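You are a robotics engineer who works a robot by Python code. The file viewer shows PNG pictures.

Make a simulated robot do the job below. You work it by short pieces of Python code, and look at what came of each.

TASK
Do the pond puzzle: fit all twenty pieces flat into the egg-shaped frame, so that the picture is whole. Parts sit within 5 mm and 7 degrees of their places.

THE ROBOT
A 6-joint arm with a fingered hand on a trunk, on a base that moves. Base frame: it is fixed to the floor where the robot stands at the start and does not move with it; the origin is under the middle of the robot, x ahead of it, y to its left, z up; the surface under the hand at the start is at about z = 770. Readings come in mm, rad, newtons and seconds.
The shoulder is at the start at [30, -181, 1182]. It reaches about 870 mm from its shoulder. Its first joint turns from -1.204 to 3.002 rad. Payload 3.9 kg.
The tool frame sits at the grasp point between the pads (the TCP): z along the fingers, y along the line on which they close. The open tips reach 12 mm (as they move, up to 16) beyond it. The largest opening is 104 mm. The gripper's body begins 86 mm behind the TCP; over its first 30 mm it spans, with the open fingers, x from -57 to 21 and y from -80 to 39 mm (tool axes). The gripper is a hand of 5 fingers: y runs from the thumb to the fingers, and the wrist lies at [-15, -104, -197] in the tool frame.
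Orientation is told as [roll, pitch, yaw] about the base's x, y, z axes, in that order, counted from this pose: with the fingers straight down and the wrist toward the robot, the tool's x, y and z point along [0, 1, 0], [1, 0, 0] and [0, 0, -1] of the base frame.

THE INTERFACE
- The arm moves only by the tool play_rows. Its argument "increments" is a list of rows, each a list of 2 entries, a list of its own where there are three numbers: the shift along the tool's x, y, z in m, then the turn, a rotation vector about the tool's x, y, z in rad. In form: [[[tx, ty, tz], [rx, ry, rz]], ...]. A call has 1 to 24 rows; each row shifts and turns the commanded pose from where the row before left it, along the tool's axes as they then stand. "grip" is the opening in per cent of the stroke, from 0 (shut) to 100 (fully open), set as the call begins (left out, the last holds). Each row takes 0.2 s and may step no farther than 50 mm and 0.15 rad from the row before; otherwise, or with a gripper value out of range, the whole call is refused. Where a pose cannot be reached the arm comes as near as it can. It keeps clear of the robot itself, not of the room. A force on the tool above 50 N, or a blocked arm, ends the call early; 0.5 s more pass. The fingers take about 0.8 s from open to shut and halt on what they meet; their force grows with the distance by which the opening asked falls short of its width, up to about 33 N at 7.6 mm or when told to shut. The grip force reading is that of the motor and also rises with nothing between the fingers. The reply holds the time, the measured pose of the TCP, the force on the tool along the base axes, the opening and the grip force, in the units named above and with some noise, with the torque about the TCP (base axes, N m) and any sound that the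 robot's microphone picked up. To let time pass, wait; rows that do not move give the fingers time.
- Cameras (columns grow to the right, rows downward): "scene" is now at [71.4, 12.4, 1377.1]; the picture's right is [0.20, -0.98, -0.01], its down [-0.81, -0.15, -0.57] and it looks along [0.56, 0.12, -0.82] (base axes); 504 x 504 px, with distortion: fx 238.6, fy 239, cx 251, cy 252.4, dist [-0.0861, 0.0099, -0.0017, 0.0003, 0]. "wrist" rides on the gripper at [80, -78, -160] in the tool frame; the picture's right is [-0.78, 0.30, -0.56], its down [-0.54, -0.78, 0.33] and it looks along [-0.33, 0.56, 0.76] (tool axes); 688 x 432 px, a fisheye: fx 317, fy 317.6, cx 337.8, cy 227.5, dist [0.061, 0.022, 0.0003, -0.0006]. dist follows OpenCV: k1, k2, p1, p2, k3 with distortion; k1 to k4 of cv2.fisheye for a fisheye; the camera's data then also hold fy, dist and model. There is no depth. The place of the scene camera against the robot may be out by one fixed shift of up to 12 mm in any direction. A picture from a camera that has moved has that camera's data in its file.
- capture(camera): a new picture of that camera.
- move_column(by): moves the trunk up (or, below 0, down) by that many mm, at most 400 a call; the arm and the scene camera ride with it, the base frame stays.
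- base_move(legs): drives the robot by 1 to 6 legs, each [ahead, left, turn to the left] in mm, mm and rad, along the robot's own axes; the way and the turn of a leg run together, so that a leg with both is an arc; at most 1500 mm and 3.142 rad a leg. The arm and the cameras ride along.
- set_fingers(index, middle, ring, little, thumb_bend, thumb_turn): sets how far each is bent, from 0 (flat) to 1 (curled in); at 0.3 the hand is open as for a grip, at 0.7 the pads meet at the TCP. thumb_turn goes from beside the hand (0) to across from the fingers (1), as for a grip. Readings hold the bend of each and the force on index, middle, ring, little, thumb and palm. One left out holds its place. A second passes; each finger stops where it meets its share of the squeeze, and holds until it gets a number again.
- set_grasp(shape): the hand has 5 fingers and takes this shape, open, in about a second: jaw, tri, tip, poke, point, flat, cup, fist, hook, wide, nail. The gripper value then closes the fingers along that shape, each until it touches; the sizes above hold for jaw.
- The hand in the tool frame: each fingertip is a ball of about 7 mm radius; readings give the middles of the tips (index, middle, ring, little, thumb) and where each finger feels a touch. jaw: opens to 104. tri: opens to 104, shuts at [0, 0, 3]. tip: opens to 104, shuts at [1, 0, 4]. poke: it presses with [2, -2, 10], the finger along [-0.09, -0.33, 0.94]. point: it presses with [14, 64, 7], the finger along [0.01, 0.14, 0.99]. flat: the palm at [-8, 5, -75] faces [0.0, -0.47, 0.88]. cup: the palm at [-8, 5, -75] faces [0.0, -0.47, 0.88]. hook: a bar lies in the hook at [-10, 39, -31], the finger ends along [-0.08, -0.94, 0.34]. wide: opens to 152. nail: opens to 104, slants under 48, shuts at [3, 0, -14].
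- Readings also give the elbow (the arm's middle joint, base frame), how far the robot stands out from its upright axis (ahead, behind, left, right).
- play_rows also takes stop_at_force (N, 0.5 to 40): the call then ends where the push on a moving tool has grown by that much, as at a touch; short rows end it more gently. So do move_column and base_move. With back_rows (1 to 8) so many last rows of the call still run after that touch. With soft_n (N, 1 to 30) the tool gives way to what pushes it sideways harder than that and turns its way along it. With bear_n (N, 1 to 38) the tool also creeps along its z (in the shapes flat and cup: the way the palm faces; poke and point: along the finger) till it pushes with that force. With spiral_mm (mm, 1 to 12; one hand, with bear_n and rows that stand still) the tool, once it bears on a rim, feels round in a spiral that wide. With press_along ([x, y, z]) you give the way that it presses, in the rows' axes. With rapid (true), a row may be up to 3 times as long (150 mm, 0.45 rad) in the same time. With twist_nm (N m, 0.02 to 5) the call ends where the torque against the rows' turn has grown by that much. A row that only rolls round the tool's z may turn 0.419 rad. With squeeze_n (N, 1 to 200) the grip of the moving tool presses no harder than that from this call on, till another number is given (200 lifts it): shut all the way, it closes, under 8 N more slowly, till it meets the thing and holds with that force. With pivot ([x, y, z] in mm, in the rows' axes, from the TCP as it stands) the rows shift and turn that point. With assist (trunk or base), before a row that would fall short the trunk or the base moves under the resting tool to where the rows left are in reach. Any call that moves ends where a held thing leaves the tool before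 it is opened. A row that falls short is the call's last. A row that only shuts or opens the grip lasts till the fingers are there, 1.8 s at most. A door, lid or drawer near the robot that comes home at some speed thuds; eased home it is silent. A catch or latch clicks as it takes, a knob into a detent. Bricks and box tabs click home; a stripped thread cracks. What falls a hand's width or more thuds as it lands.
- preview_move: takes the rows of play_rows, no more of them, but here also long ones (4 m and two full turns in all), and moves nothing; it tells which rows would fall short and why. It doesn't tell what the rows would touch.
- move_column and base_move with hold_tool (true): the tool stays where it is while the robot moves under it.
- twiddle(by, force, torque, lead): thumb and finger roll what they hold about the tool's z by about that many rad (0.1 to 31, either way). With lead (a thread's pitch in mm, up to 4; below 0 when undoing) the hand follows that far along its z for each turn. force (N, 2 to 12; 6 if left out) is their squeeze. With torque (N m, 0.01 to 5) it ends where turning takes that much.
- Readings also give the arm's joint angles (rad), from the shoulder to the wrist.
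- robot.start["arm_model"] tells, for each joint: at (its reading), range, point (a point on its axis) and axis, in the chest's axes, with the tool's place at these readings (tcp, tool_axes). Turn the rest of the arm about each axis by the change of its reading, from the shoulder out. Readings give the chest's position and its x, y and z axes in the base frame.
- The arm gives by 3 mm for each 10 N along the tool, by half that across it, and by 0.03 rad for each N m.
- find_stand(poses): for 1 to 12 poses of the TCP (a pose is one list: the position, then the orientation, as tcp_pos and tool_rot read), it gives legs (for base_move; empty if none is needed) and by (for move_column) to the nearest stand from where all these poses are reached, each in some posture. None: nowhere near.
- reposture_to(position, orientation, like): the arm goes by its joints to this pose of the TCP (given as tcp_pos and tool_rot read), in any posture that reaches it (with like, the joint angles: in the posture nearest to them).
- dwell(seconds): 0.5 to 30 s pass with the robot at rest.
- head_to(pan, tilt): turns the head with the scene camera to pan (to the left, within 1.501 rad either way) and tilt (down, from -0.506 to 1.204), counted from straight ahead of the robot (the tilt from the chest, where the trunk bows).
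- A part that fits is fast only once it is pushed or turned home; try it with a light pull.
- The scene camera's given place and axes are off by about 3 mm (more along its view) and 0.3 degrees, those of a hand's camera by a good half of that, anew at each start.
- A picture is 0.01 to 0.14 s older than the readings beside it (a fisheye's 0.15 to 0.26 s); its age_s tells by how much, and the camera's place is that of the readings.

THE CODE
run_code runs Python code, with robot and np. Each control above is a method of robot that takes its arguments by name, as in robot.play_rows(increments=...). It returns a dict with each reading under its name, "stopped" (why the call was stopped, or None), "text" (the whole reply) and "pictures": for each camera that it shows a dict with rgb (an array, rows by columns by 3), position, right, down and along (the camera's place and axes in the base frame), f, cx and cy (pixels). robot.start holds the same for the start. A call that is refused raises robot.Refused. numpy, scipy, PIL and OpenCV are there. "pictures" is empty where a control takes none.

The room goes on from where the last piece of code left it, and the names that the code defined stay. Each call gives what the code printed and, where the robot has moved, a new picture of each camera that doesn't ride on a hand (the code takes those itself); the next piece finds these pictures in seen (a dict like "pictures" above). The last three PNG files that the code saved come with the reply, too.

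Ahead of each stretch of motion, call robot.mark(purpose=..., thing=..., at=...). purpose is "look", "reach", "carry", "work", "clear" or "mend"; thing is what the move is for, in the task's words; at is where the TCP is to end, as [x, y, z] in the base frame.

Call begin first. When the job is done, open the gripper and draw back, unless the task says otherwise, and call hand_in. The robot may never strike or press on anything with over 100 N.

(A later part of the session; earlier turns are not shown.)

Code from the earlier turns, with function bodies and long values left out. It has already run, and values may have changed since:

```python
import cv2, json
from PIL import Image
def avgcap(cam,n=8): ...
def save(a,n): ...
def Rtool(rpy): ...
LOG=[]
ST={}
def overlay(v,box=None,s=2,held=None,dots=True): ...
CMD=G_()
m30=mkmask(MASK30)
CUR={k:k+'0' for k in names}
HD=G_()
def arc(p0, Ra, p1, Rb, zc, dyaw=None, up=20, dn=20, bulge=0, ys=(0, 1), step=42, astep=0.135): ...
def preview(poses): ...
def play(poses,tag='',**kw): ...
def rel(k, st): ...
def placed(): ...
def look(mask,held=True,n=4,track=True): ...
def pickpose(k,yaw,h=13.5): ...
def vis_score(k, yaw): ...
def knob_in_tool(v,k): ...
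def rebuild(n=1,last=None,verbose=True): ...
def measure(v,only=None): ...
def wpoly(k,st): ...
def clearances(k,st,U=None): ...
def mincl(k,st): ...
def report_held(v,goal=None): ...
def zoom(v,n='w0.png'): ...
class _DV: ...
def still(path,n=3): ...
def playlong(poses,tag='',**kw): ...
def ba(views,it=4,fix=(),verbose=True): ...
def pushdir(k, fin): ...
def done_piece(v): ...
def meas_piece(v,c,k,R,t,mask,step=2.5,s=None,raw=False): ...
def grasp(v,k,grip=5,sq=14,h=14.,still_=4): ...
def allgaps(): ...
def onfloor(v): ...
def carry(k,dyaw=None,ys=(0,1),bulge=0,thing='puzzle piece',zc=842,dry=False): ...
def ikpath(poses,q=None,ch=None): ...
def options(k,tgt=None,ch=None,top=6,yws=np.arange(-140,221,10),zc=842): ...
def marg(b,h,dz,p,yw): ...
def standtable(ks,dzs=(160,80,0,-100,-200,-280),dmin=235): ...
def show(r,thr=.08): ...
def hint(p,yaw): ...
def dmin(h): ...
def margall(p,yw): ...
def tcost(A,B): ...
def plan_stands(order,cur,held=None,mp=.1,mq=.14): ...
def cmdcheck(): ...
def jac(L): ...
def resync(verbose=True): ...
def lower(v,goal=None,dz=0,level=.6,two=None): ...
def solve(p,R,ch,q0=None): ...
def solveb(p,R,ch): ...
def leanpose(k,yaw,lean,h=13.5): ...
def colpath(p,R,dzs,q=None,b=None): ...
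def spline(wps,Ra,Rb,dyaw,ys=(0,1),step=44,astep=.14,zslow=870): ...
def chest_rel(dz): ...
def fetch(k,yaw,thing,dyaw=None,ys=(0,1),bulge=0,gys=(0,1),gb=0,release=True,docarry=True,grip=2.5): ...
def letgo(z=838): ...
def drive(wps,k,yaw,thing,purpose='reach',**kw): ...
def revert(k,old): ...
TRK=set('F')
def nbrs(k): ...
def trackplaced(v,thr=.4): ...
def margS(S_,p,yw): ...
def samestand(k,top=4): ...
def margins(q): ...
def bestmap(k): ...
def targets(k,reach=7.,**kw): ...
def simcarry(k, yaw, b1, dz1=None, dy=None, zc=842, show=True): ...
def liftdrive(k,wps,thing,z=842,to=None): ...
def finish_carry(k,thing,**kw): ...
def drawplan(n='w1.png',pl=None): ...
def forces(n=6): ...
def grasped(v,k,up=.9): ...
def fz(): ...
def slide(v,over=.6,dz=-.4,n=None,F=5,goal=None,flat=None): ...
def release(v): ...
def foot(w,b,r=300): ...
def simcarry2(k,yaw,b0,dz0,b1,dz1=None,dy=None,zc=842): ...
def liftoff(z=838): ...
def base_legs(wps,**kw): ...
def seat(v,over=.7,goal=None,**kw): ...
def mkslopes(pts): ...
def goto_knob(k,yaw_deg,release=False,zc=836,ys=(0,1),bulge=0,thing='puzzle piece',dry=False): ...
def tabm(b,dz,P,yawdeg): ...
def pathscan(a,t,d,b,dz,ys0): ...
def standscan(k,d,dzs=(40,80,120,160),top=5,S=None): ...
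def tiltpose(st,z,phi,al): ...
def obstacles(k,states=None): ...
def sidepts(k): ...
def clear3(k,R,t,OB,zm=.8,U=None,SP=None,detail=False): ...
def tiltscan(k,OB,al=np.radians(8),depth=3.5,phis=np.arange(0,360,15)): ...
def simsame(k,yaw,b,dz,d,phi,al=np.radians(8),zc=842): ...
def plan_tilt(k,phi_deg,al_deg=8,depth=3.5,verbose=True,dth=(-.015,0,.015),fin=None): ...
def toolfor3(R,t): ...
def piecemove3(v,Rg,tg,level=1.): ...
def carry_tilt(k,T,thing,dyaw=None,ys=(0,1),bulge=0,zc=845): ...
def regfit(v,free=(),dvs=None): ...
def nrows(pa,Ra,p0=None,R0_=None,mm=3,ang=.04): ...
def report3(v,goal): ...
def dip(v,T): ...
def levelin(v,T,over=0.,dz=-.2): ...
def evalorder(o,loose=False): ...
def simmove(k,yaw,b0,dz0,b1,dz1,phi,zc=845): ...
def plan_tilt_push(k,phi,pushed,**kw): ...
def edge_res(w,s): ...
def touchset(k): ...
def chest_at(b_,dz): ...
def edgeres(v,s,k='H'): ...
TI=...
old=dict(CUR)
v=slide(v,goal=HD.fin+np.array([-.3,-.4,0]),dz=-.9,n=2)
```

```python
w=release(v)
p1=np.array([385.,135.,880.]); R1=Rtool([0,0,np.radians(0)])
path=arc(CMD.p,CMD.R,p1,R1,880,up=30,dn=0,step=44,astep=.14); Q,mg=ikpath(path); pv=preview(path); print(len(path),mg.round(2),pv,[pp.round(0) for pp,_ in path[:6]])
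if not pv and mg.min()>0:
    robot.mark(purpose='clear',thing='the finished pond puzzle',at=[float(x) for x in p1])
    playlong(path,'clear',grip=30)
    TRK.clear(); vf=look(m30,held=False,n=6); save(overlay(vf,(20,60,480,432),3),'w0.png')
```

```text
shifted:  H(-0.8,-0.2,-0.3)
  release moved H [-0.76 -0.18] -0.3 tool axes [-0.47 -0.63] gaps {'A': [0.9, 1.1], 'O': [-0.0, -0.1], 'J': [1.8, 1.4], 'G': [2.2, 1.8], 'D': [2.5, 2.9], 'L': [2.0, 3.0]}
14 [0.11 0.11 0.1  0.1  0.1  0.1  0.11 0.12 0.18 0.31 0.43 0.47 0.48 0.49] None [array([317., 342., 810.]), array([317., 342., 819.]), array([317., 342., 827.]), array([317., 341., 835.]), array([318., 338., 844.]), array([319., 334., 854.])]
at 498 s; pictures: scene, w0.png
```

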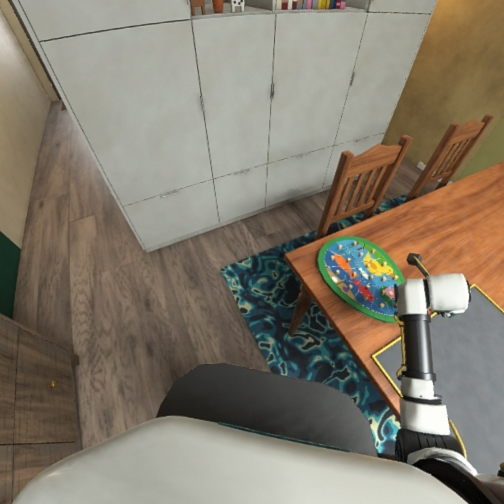

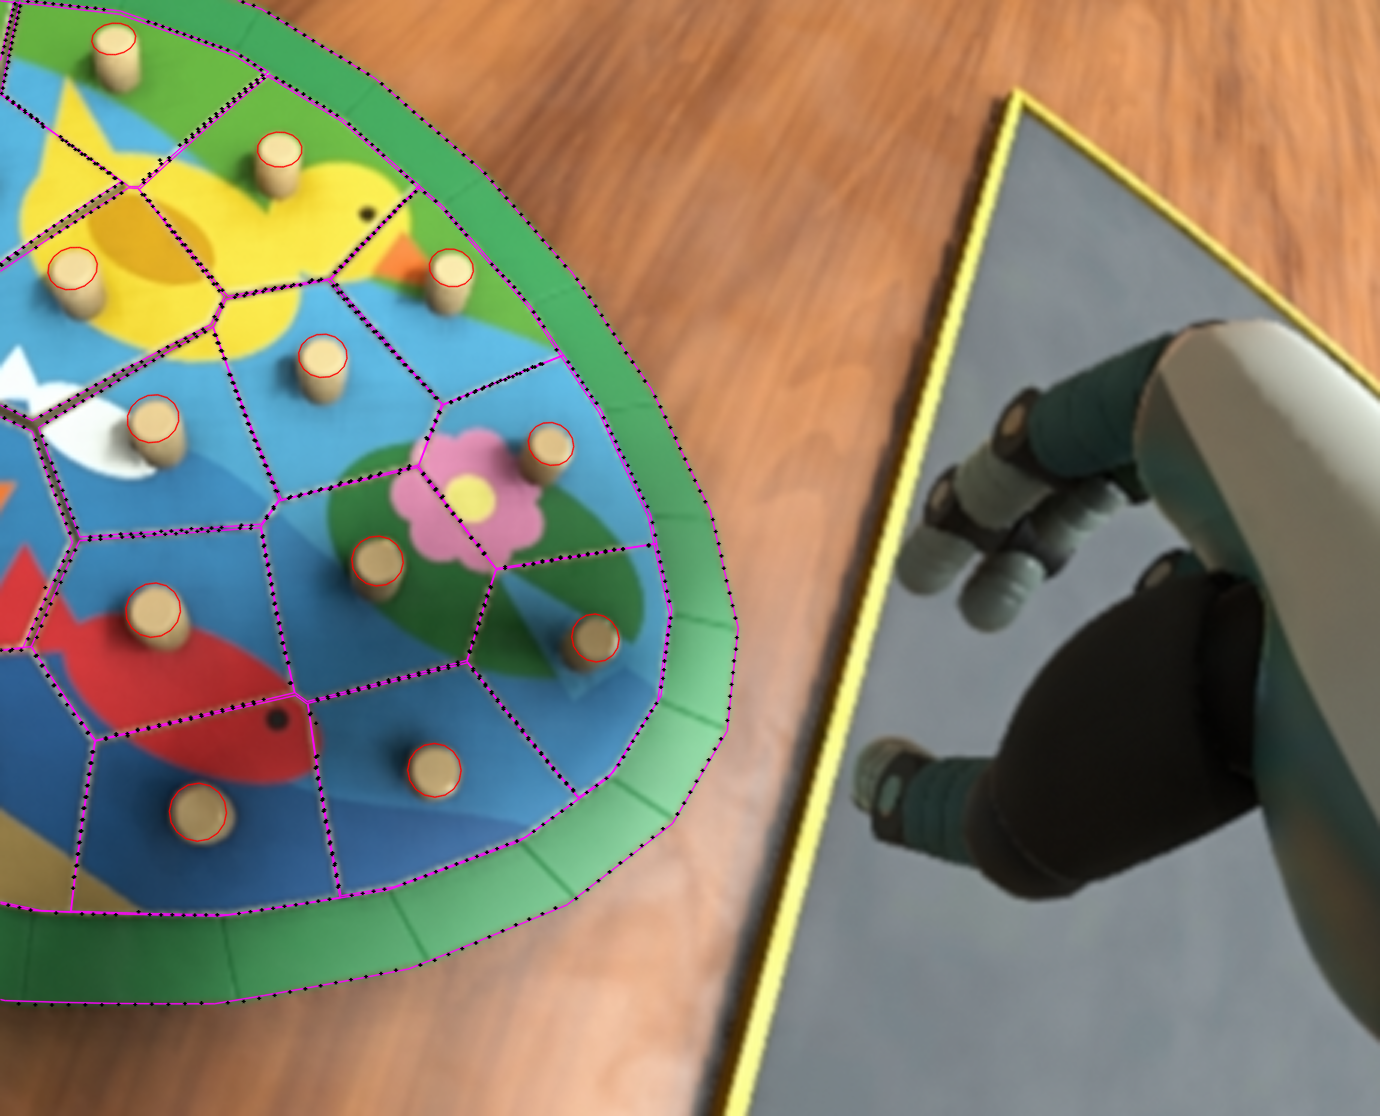

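```python
rebuild(1,4)
out=[(s[0],np.linalg.norm(rel(s[0],ST[s])[:2]),np.degrees(rel(s[0],ST[s])[2])) for s in placed()]
print(len(out),[(k,round(float(a),1),round(float(d),1)) for k,a,d in out]); print('max',max(o[1] for o in out),max(abs(o[2]) for o in out))
zoom(w,'w0.png')
sc=avgcap('scene',8); im=np.clip(sc['rgb'],0,255).astype(np.uint8)[215:345,295:435]
Image.fromarray(cv2.resize(im,None,fx=8,fy=8,interpolation=cv2.INTER_CUBIC)).save('w1.png')
im=np.clip(vf['rgb'],0,255).astype(np.uint8)[:, :330]; Image.fromarray(cv2.resize(im,None,fx=2.6,fy=2.6,interpolation=cv2.INTER_CUBIC)).save('w2.png')
```

```text
BA n 48114 px 0.132 EG [165.31 118.59   0.2 ]; d [0.27]; df [0.9]; zr [787.21]; wr [21.15]; zt [786.61]; zb [780.85]; zp [789.56]; he [-1.29  1.54 -1.19  2.19 -3.58 -0.43]; fr [360.42 327.36  -1.46]
20 [('A', 1.3, -0.3), ('B', 1.3, 0.6), ('C', 1.1, 1.1), ('D', 0.6, -1.2), ('E', 1.4, -0.3), ('F', 2.2, 0.1), ('G', 1.5, 0.7), ('H', 1.9, 0.3), ('I', 1.6, -0.9), ('J', 2.1, 0.8), ('K', 0.9, 0.1), ('L', 1.0, -1.2), ('M', 1.9, 0.3), ('N', 1.1, 0.5), ('O', 2.7, 0.2), ('P', 1.0, 0.4), ('Q', 1.0, 0.1), ('R', 1.7, 0.4), ('S', 1.1, -0.3), ('T', 1.1, 0.0)]
max 2.682750975499749 1.1959186487859996
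at 498 s; pictures: w0.png, w1.png, w2.png
```

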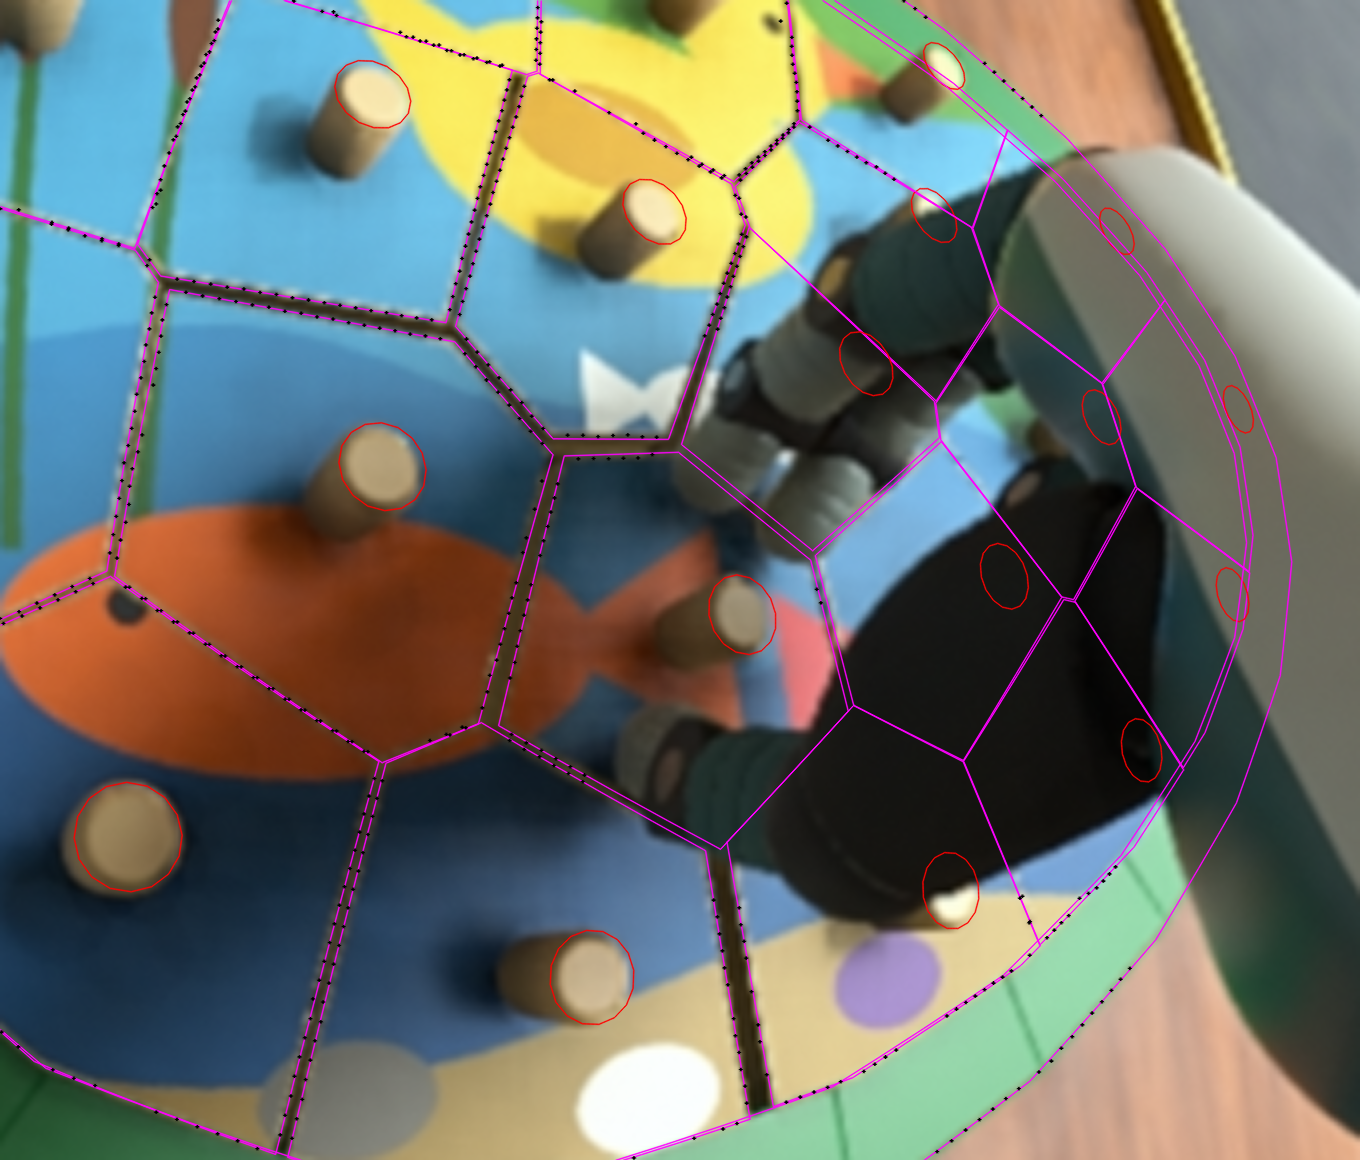

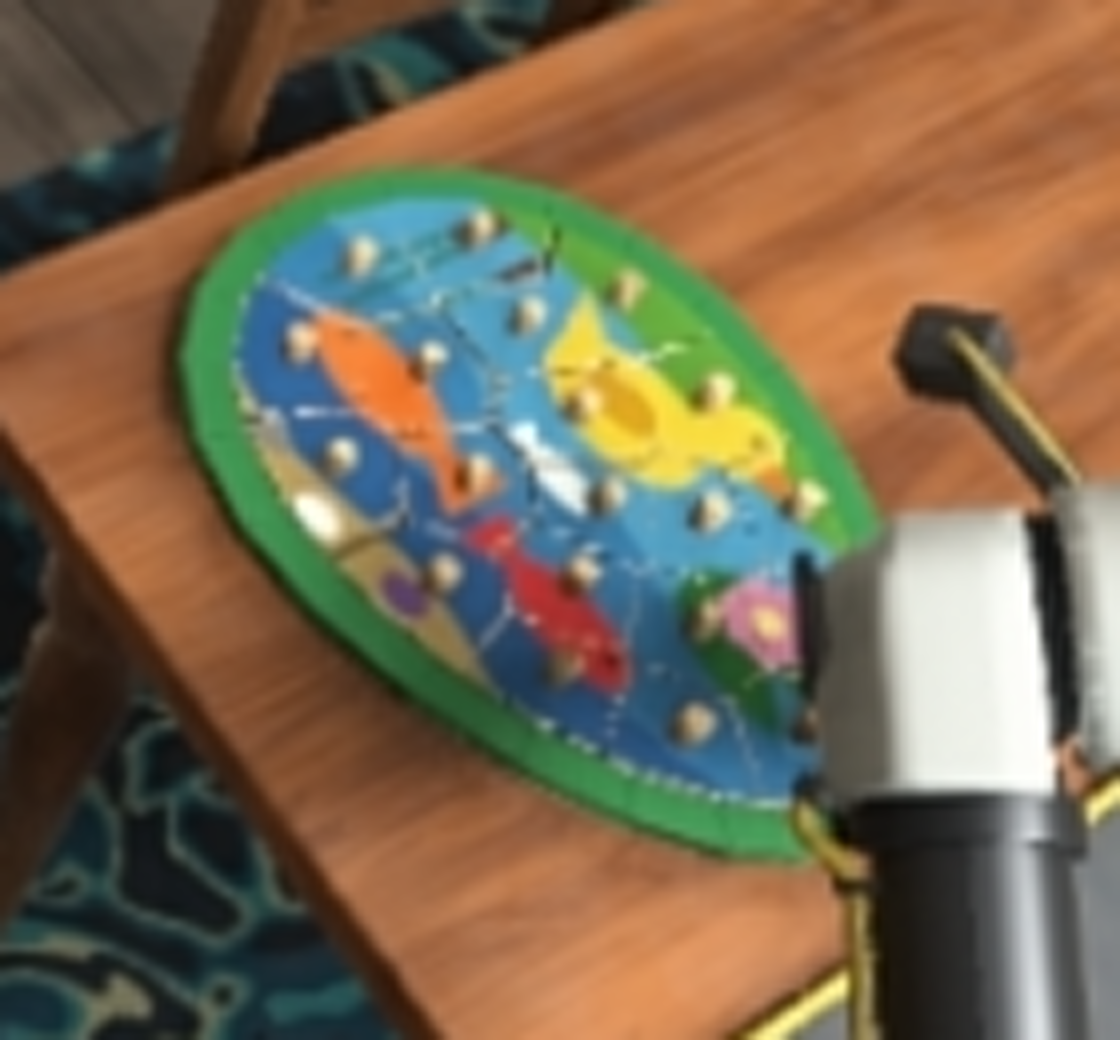

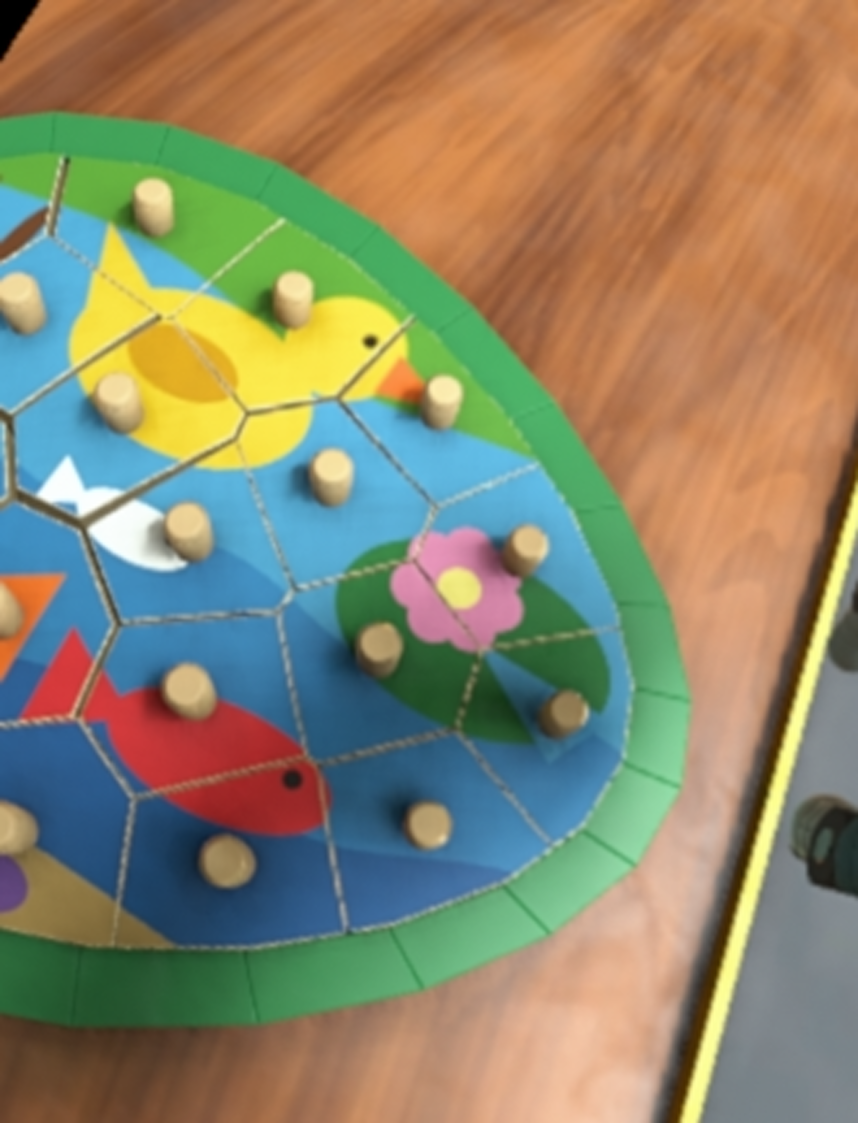

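```python
robot.mark(purpose='clear',thing='the finished pond puzzle',at=[float(x) for x in CMD.p])
r=play([(CMD.p,CMD.R)],'open',grip=100); print(r['opening'],r['tcp_pos'],r['contact_force'],r['finger forces'],r['stopped'])
```

```text
97.7 [383.6, 133.5, 881.7] [0.0, 0.0, 0.8] [0.0, 0.0, 0.0, 0.0, 0.0, 0.0] None
at 503 s; pictures: scene
```

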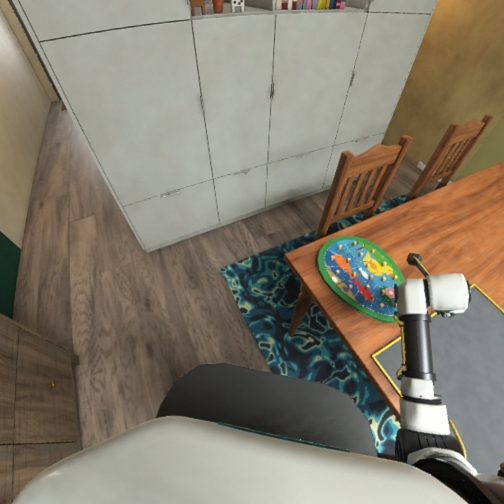

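Request:
hand_in()

```text
Handed in.
```

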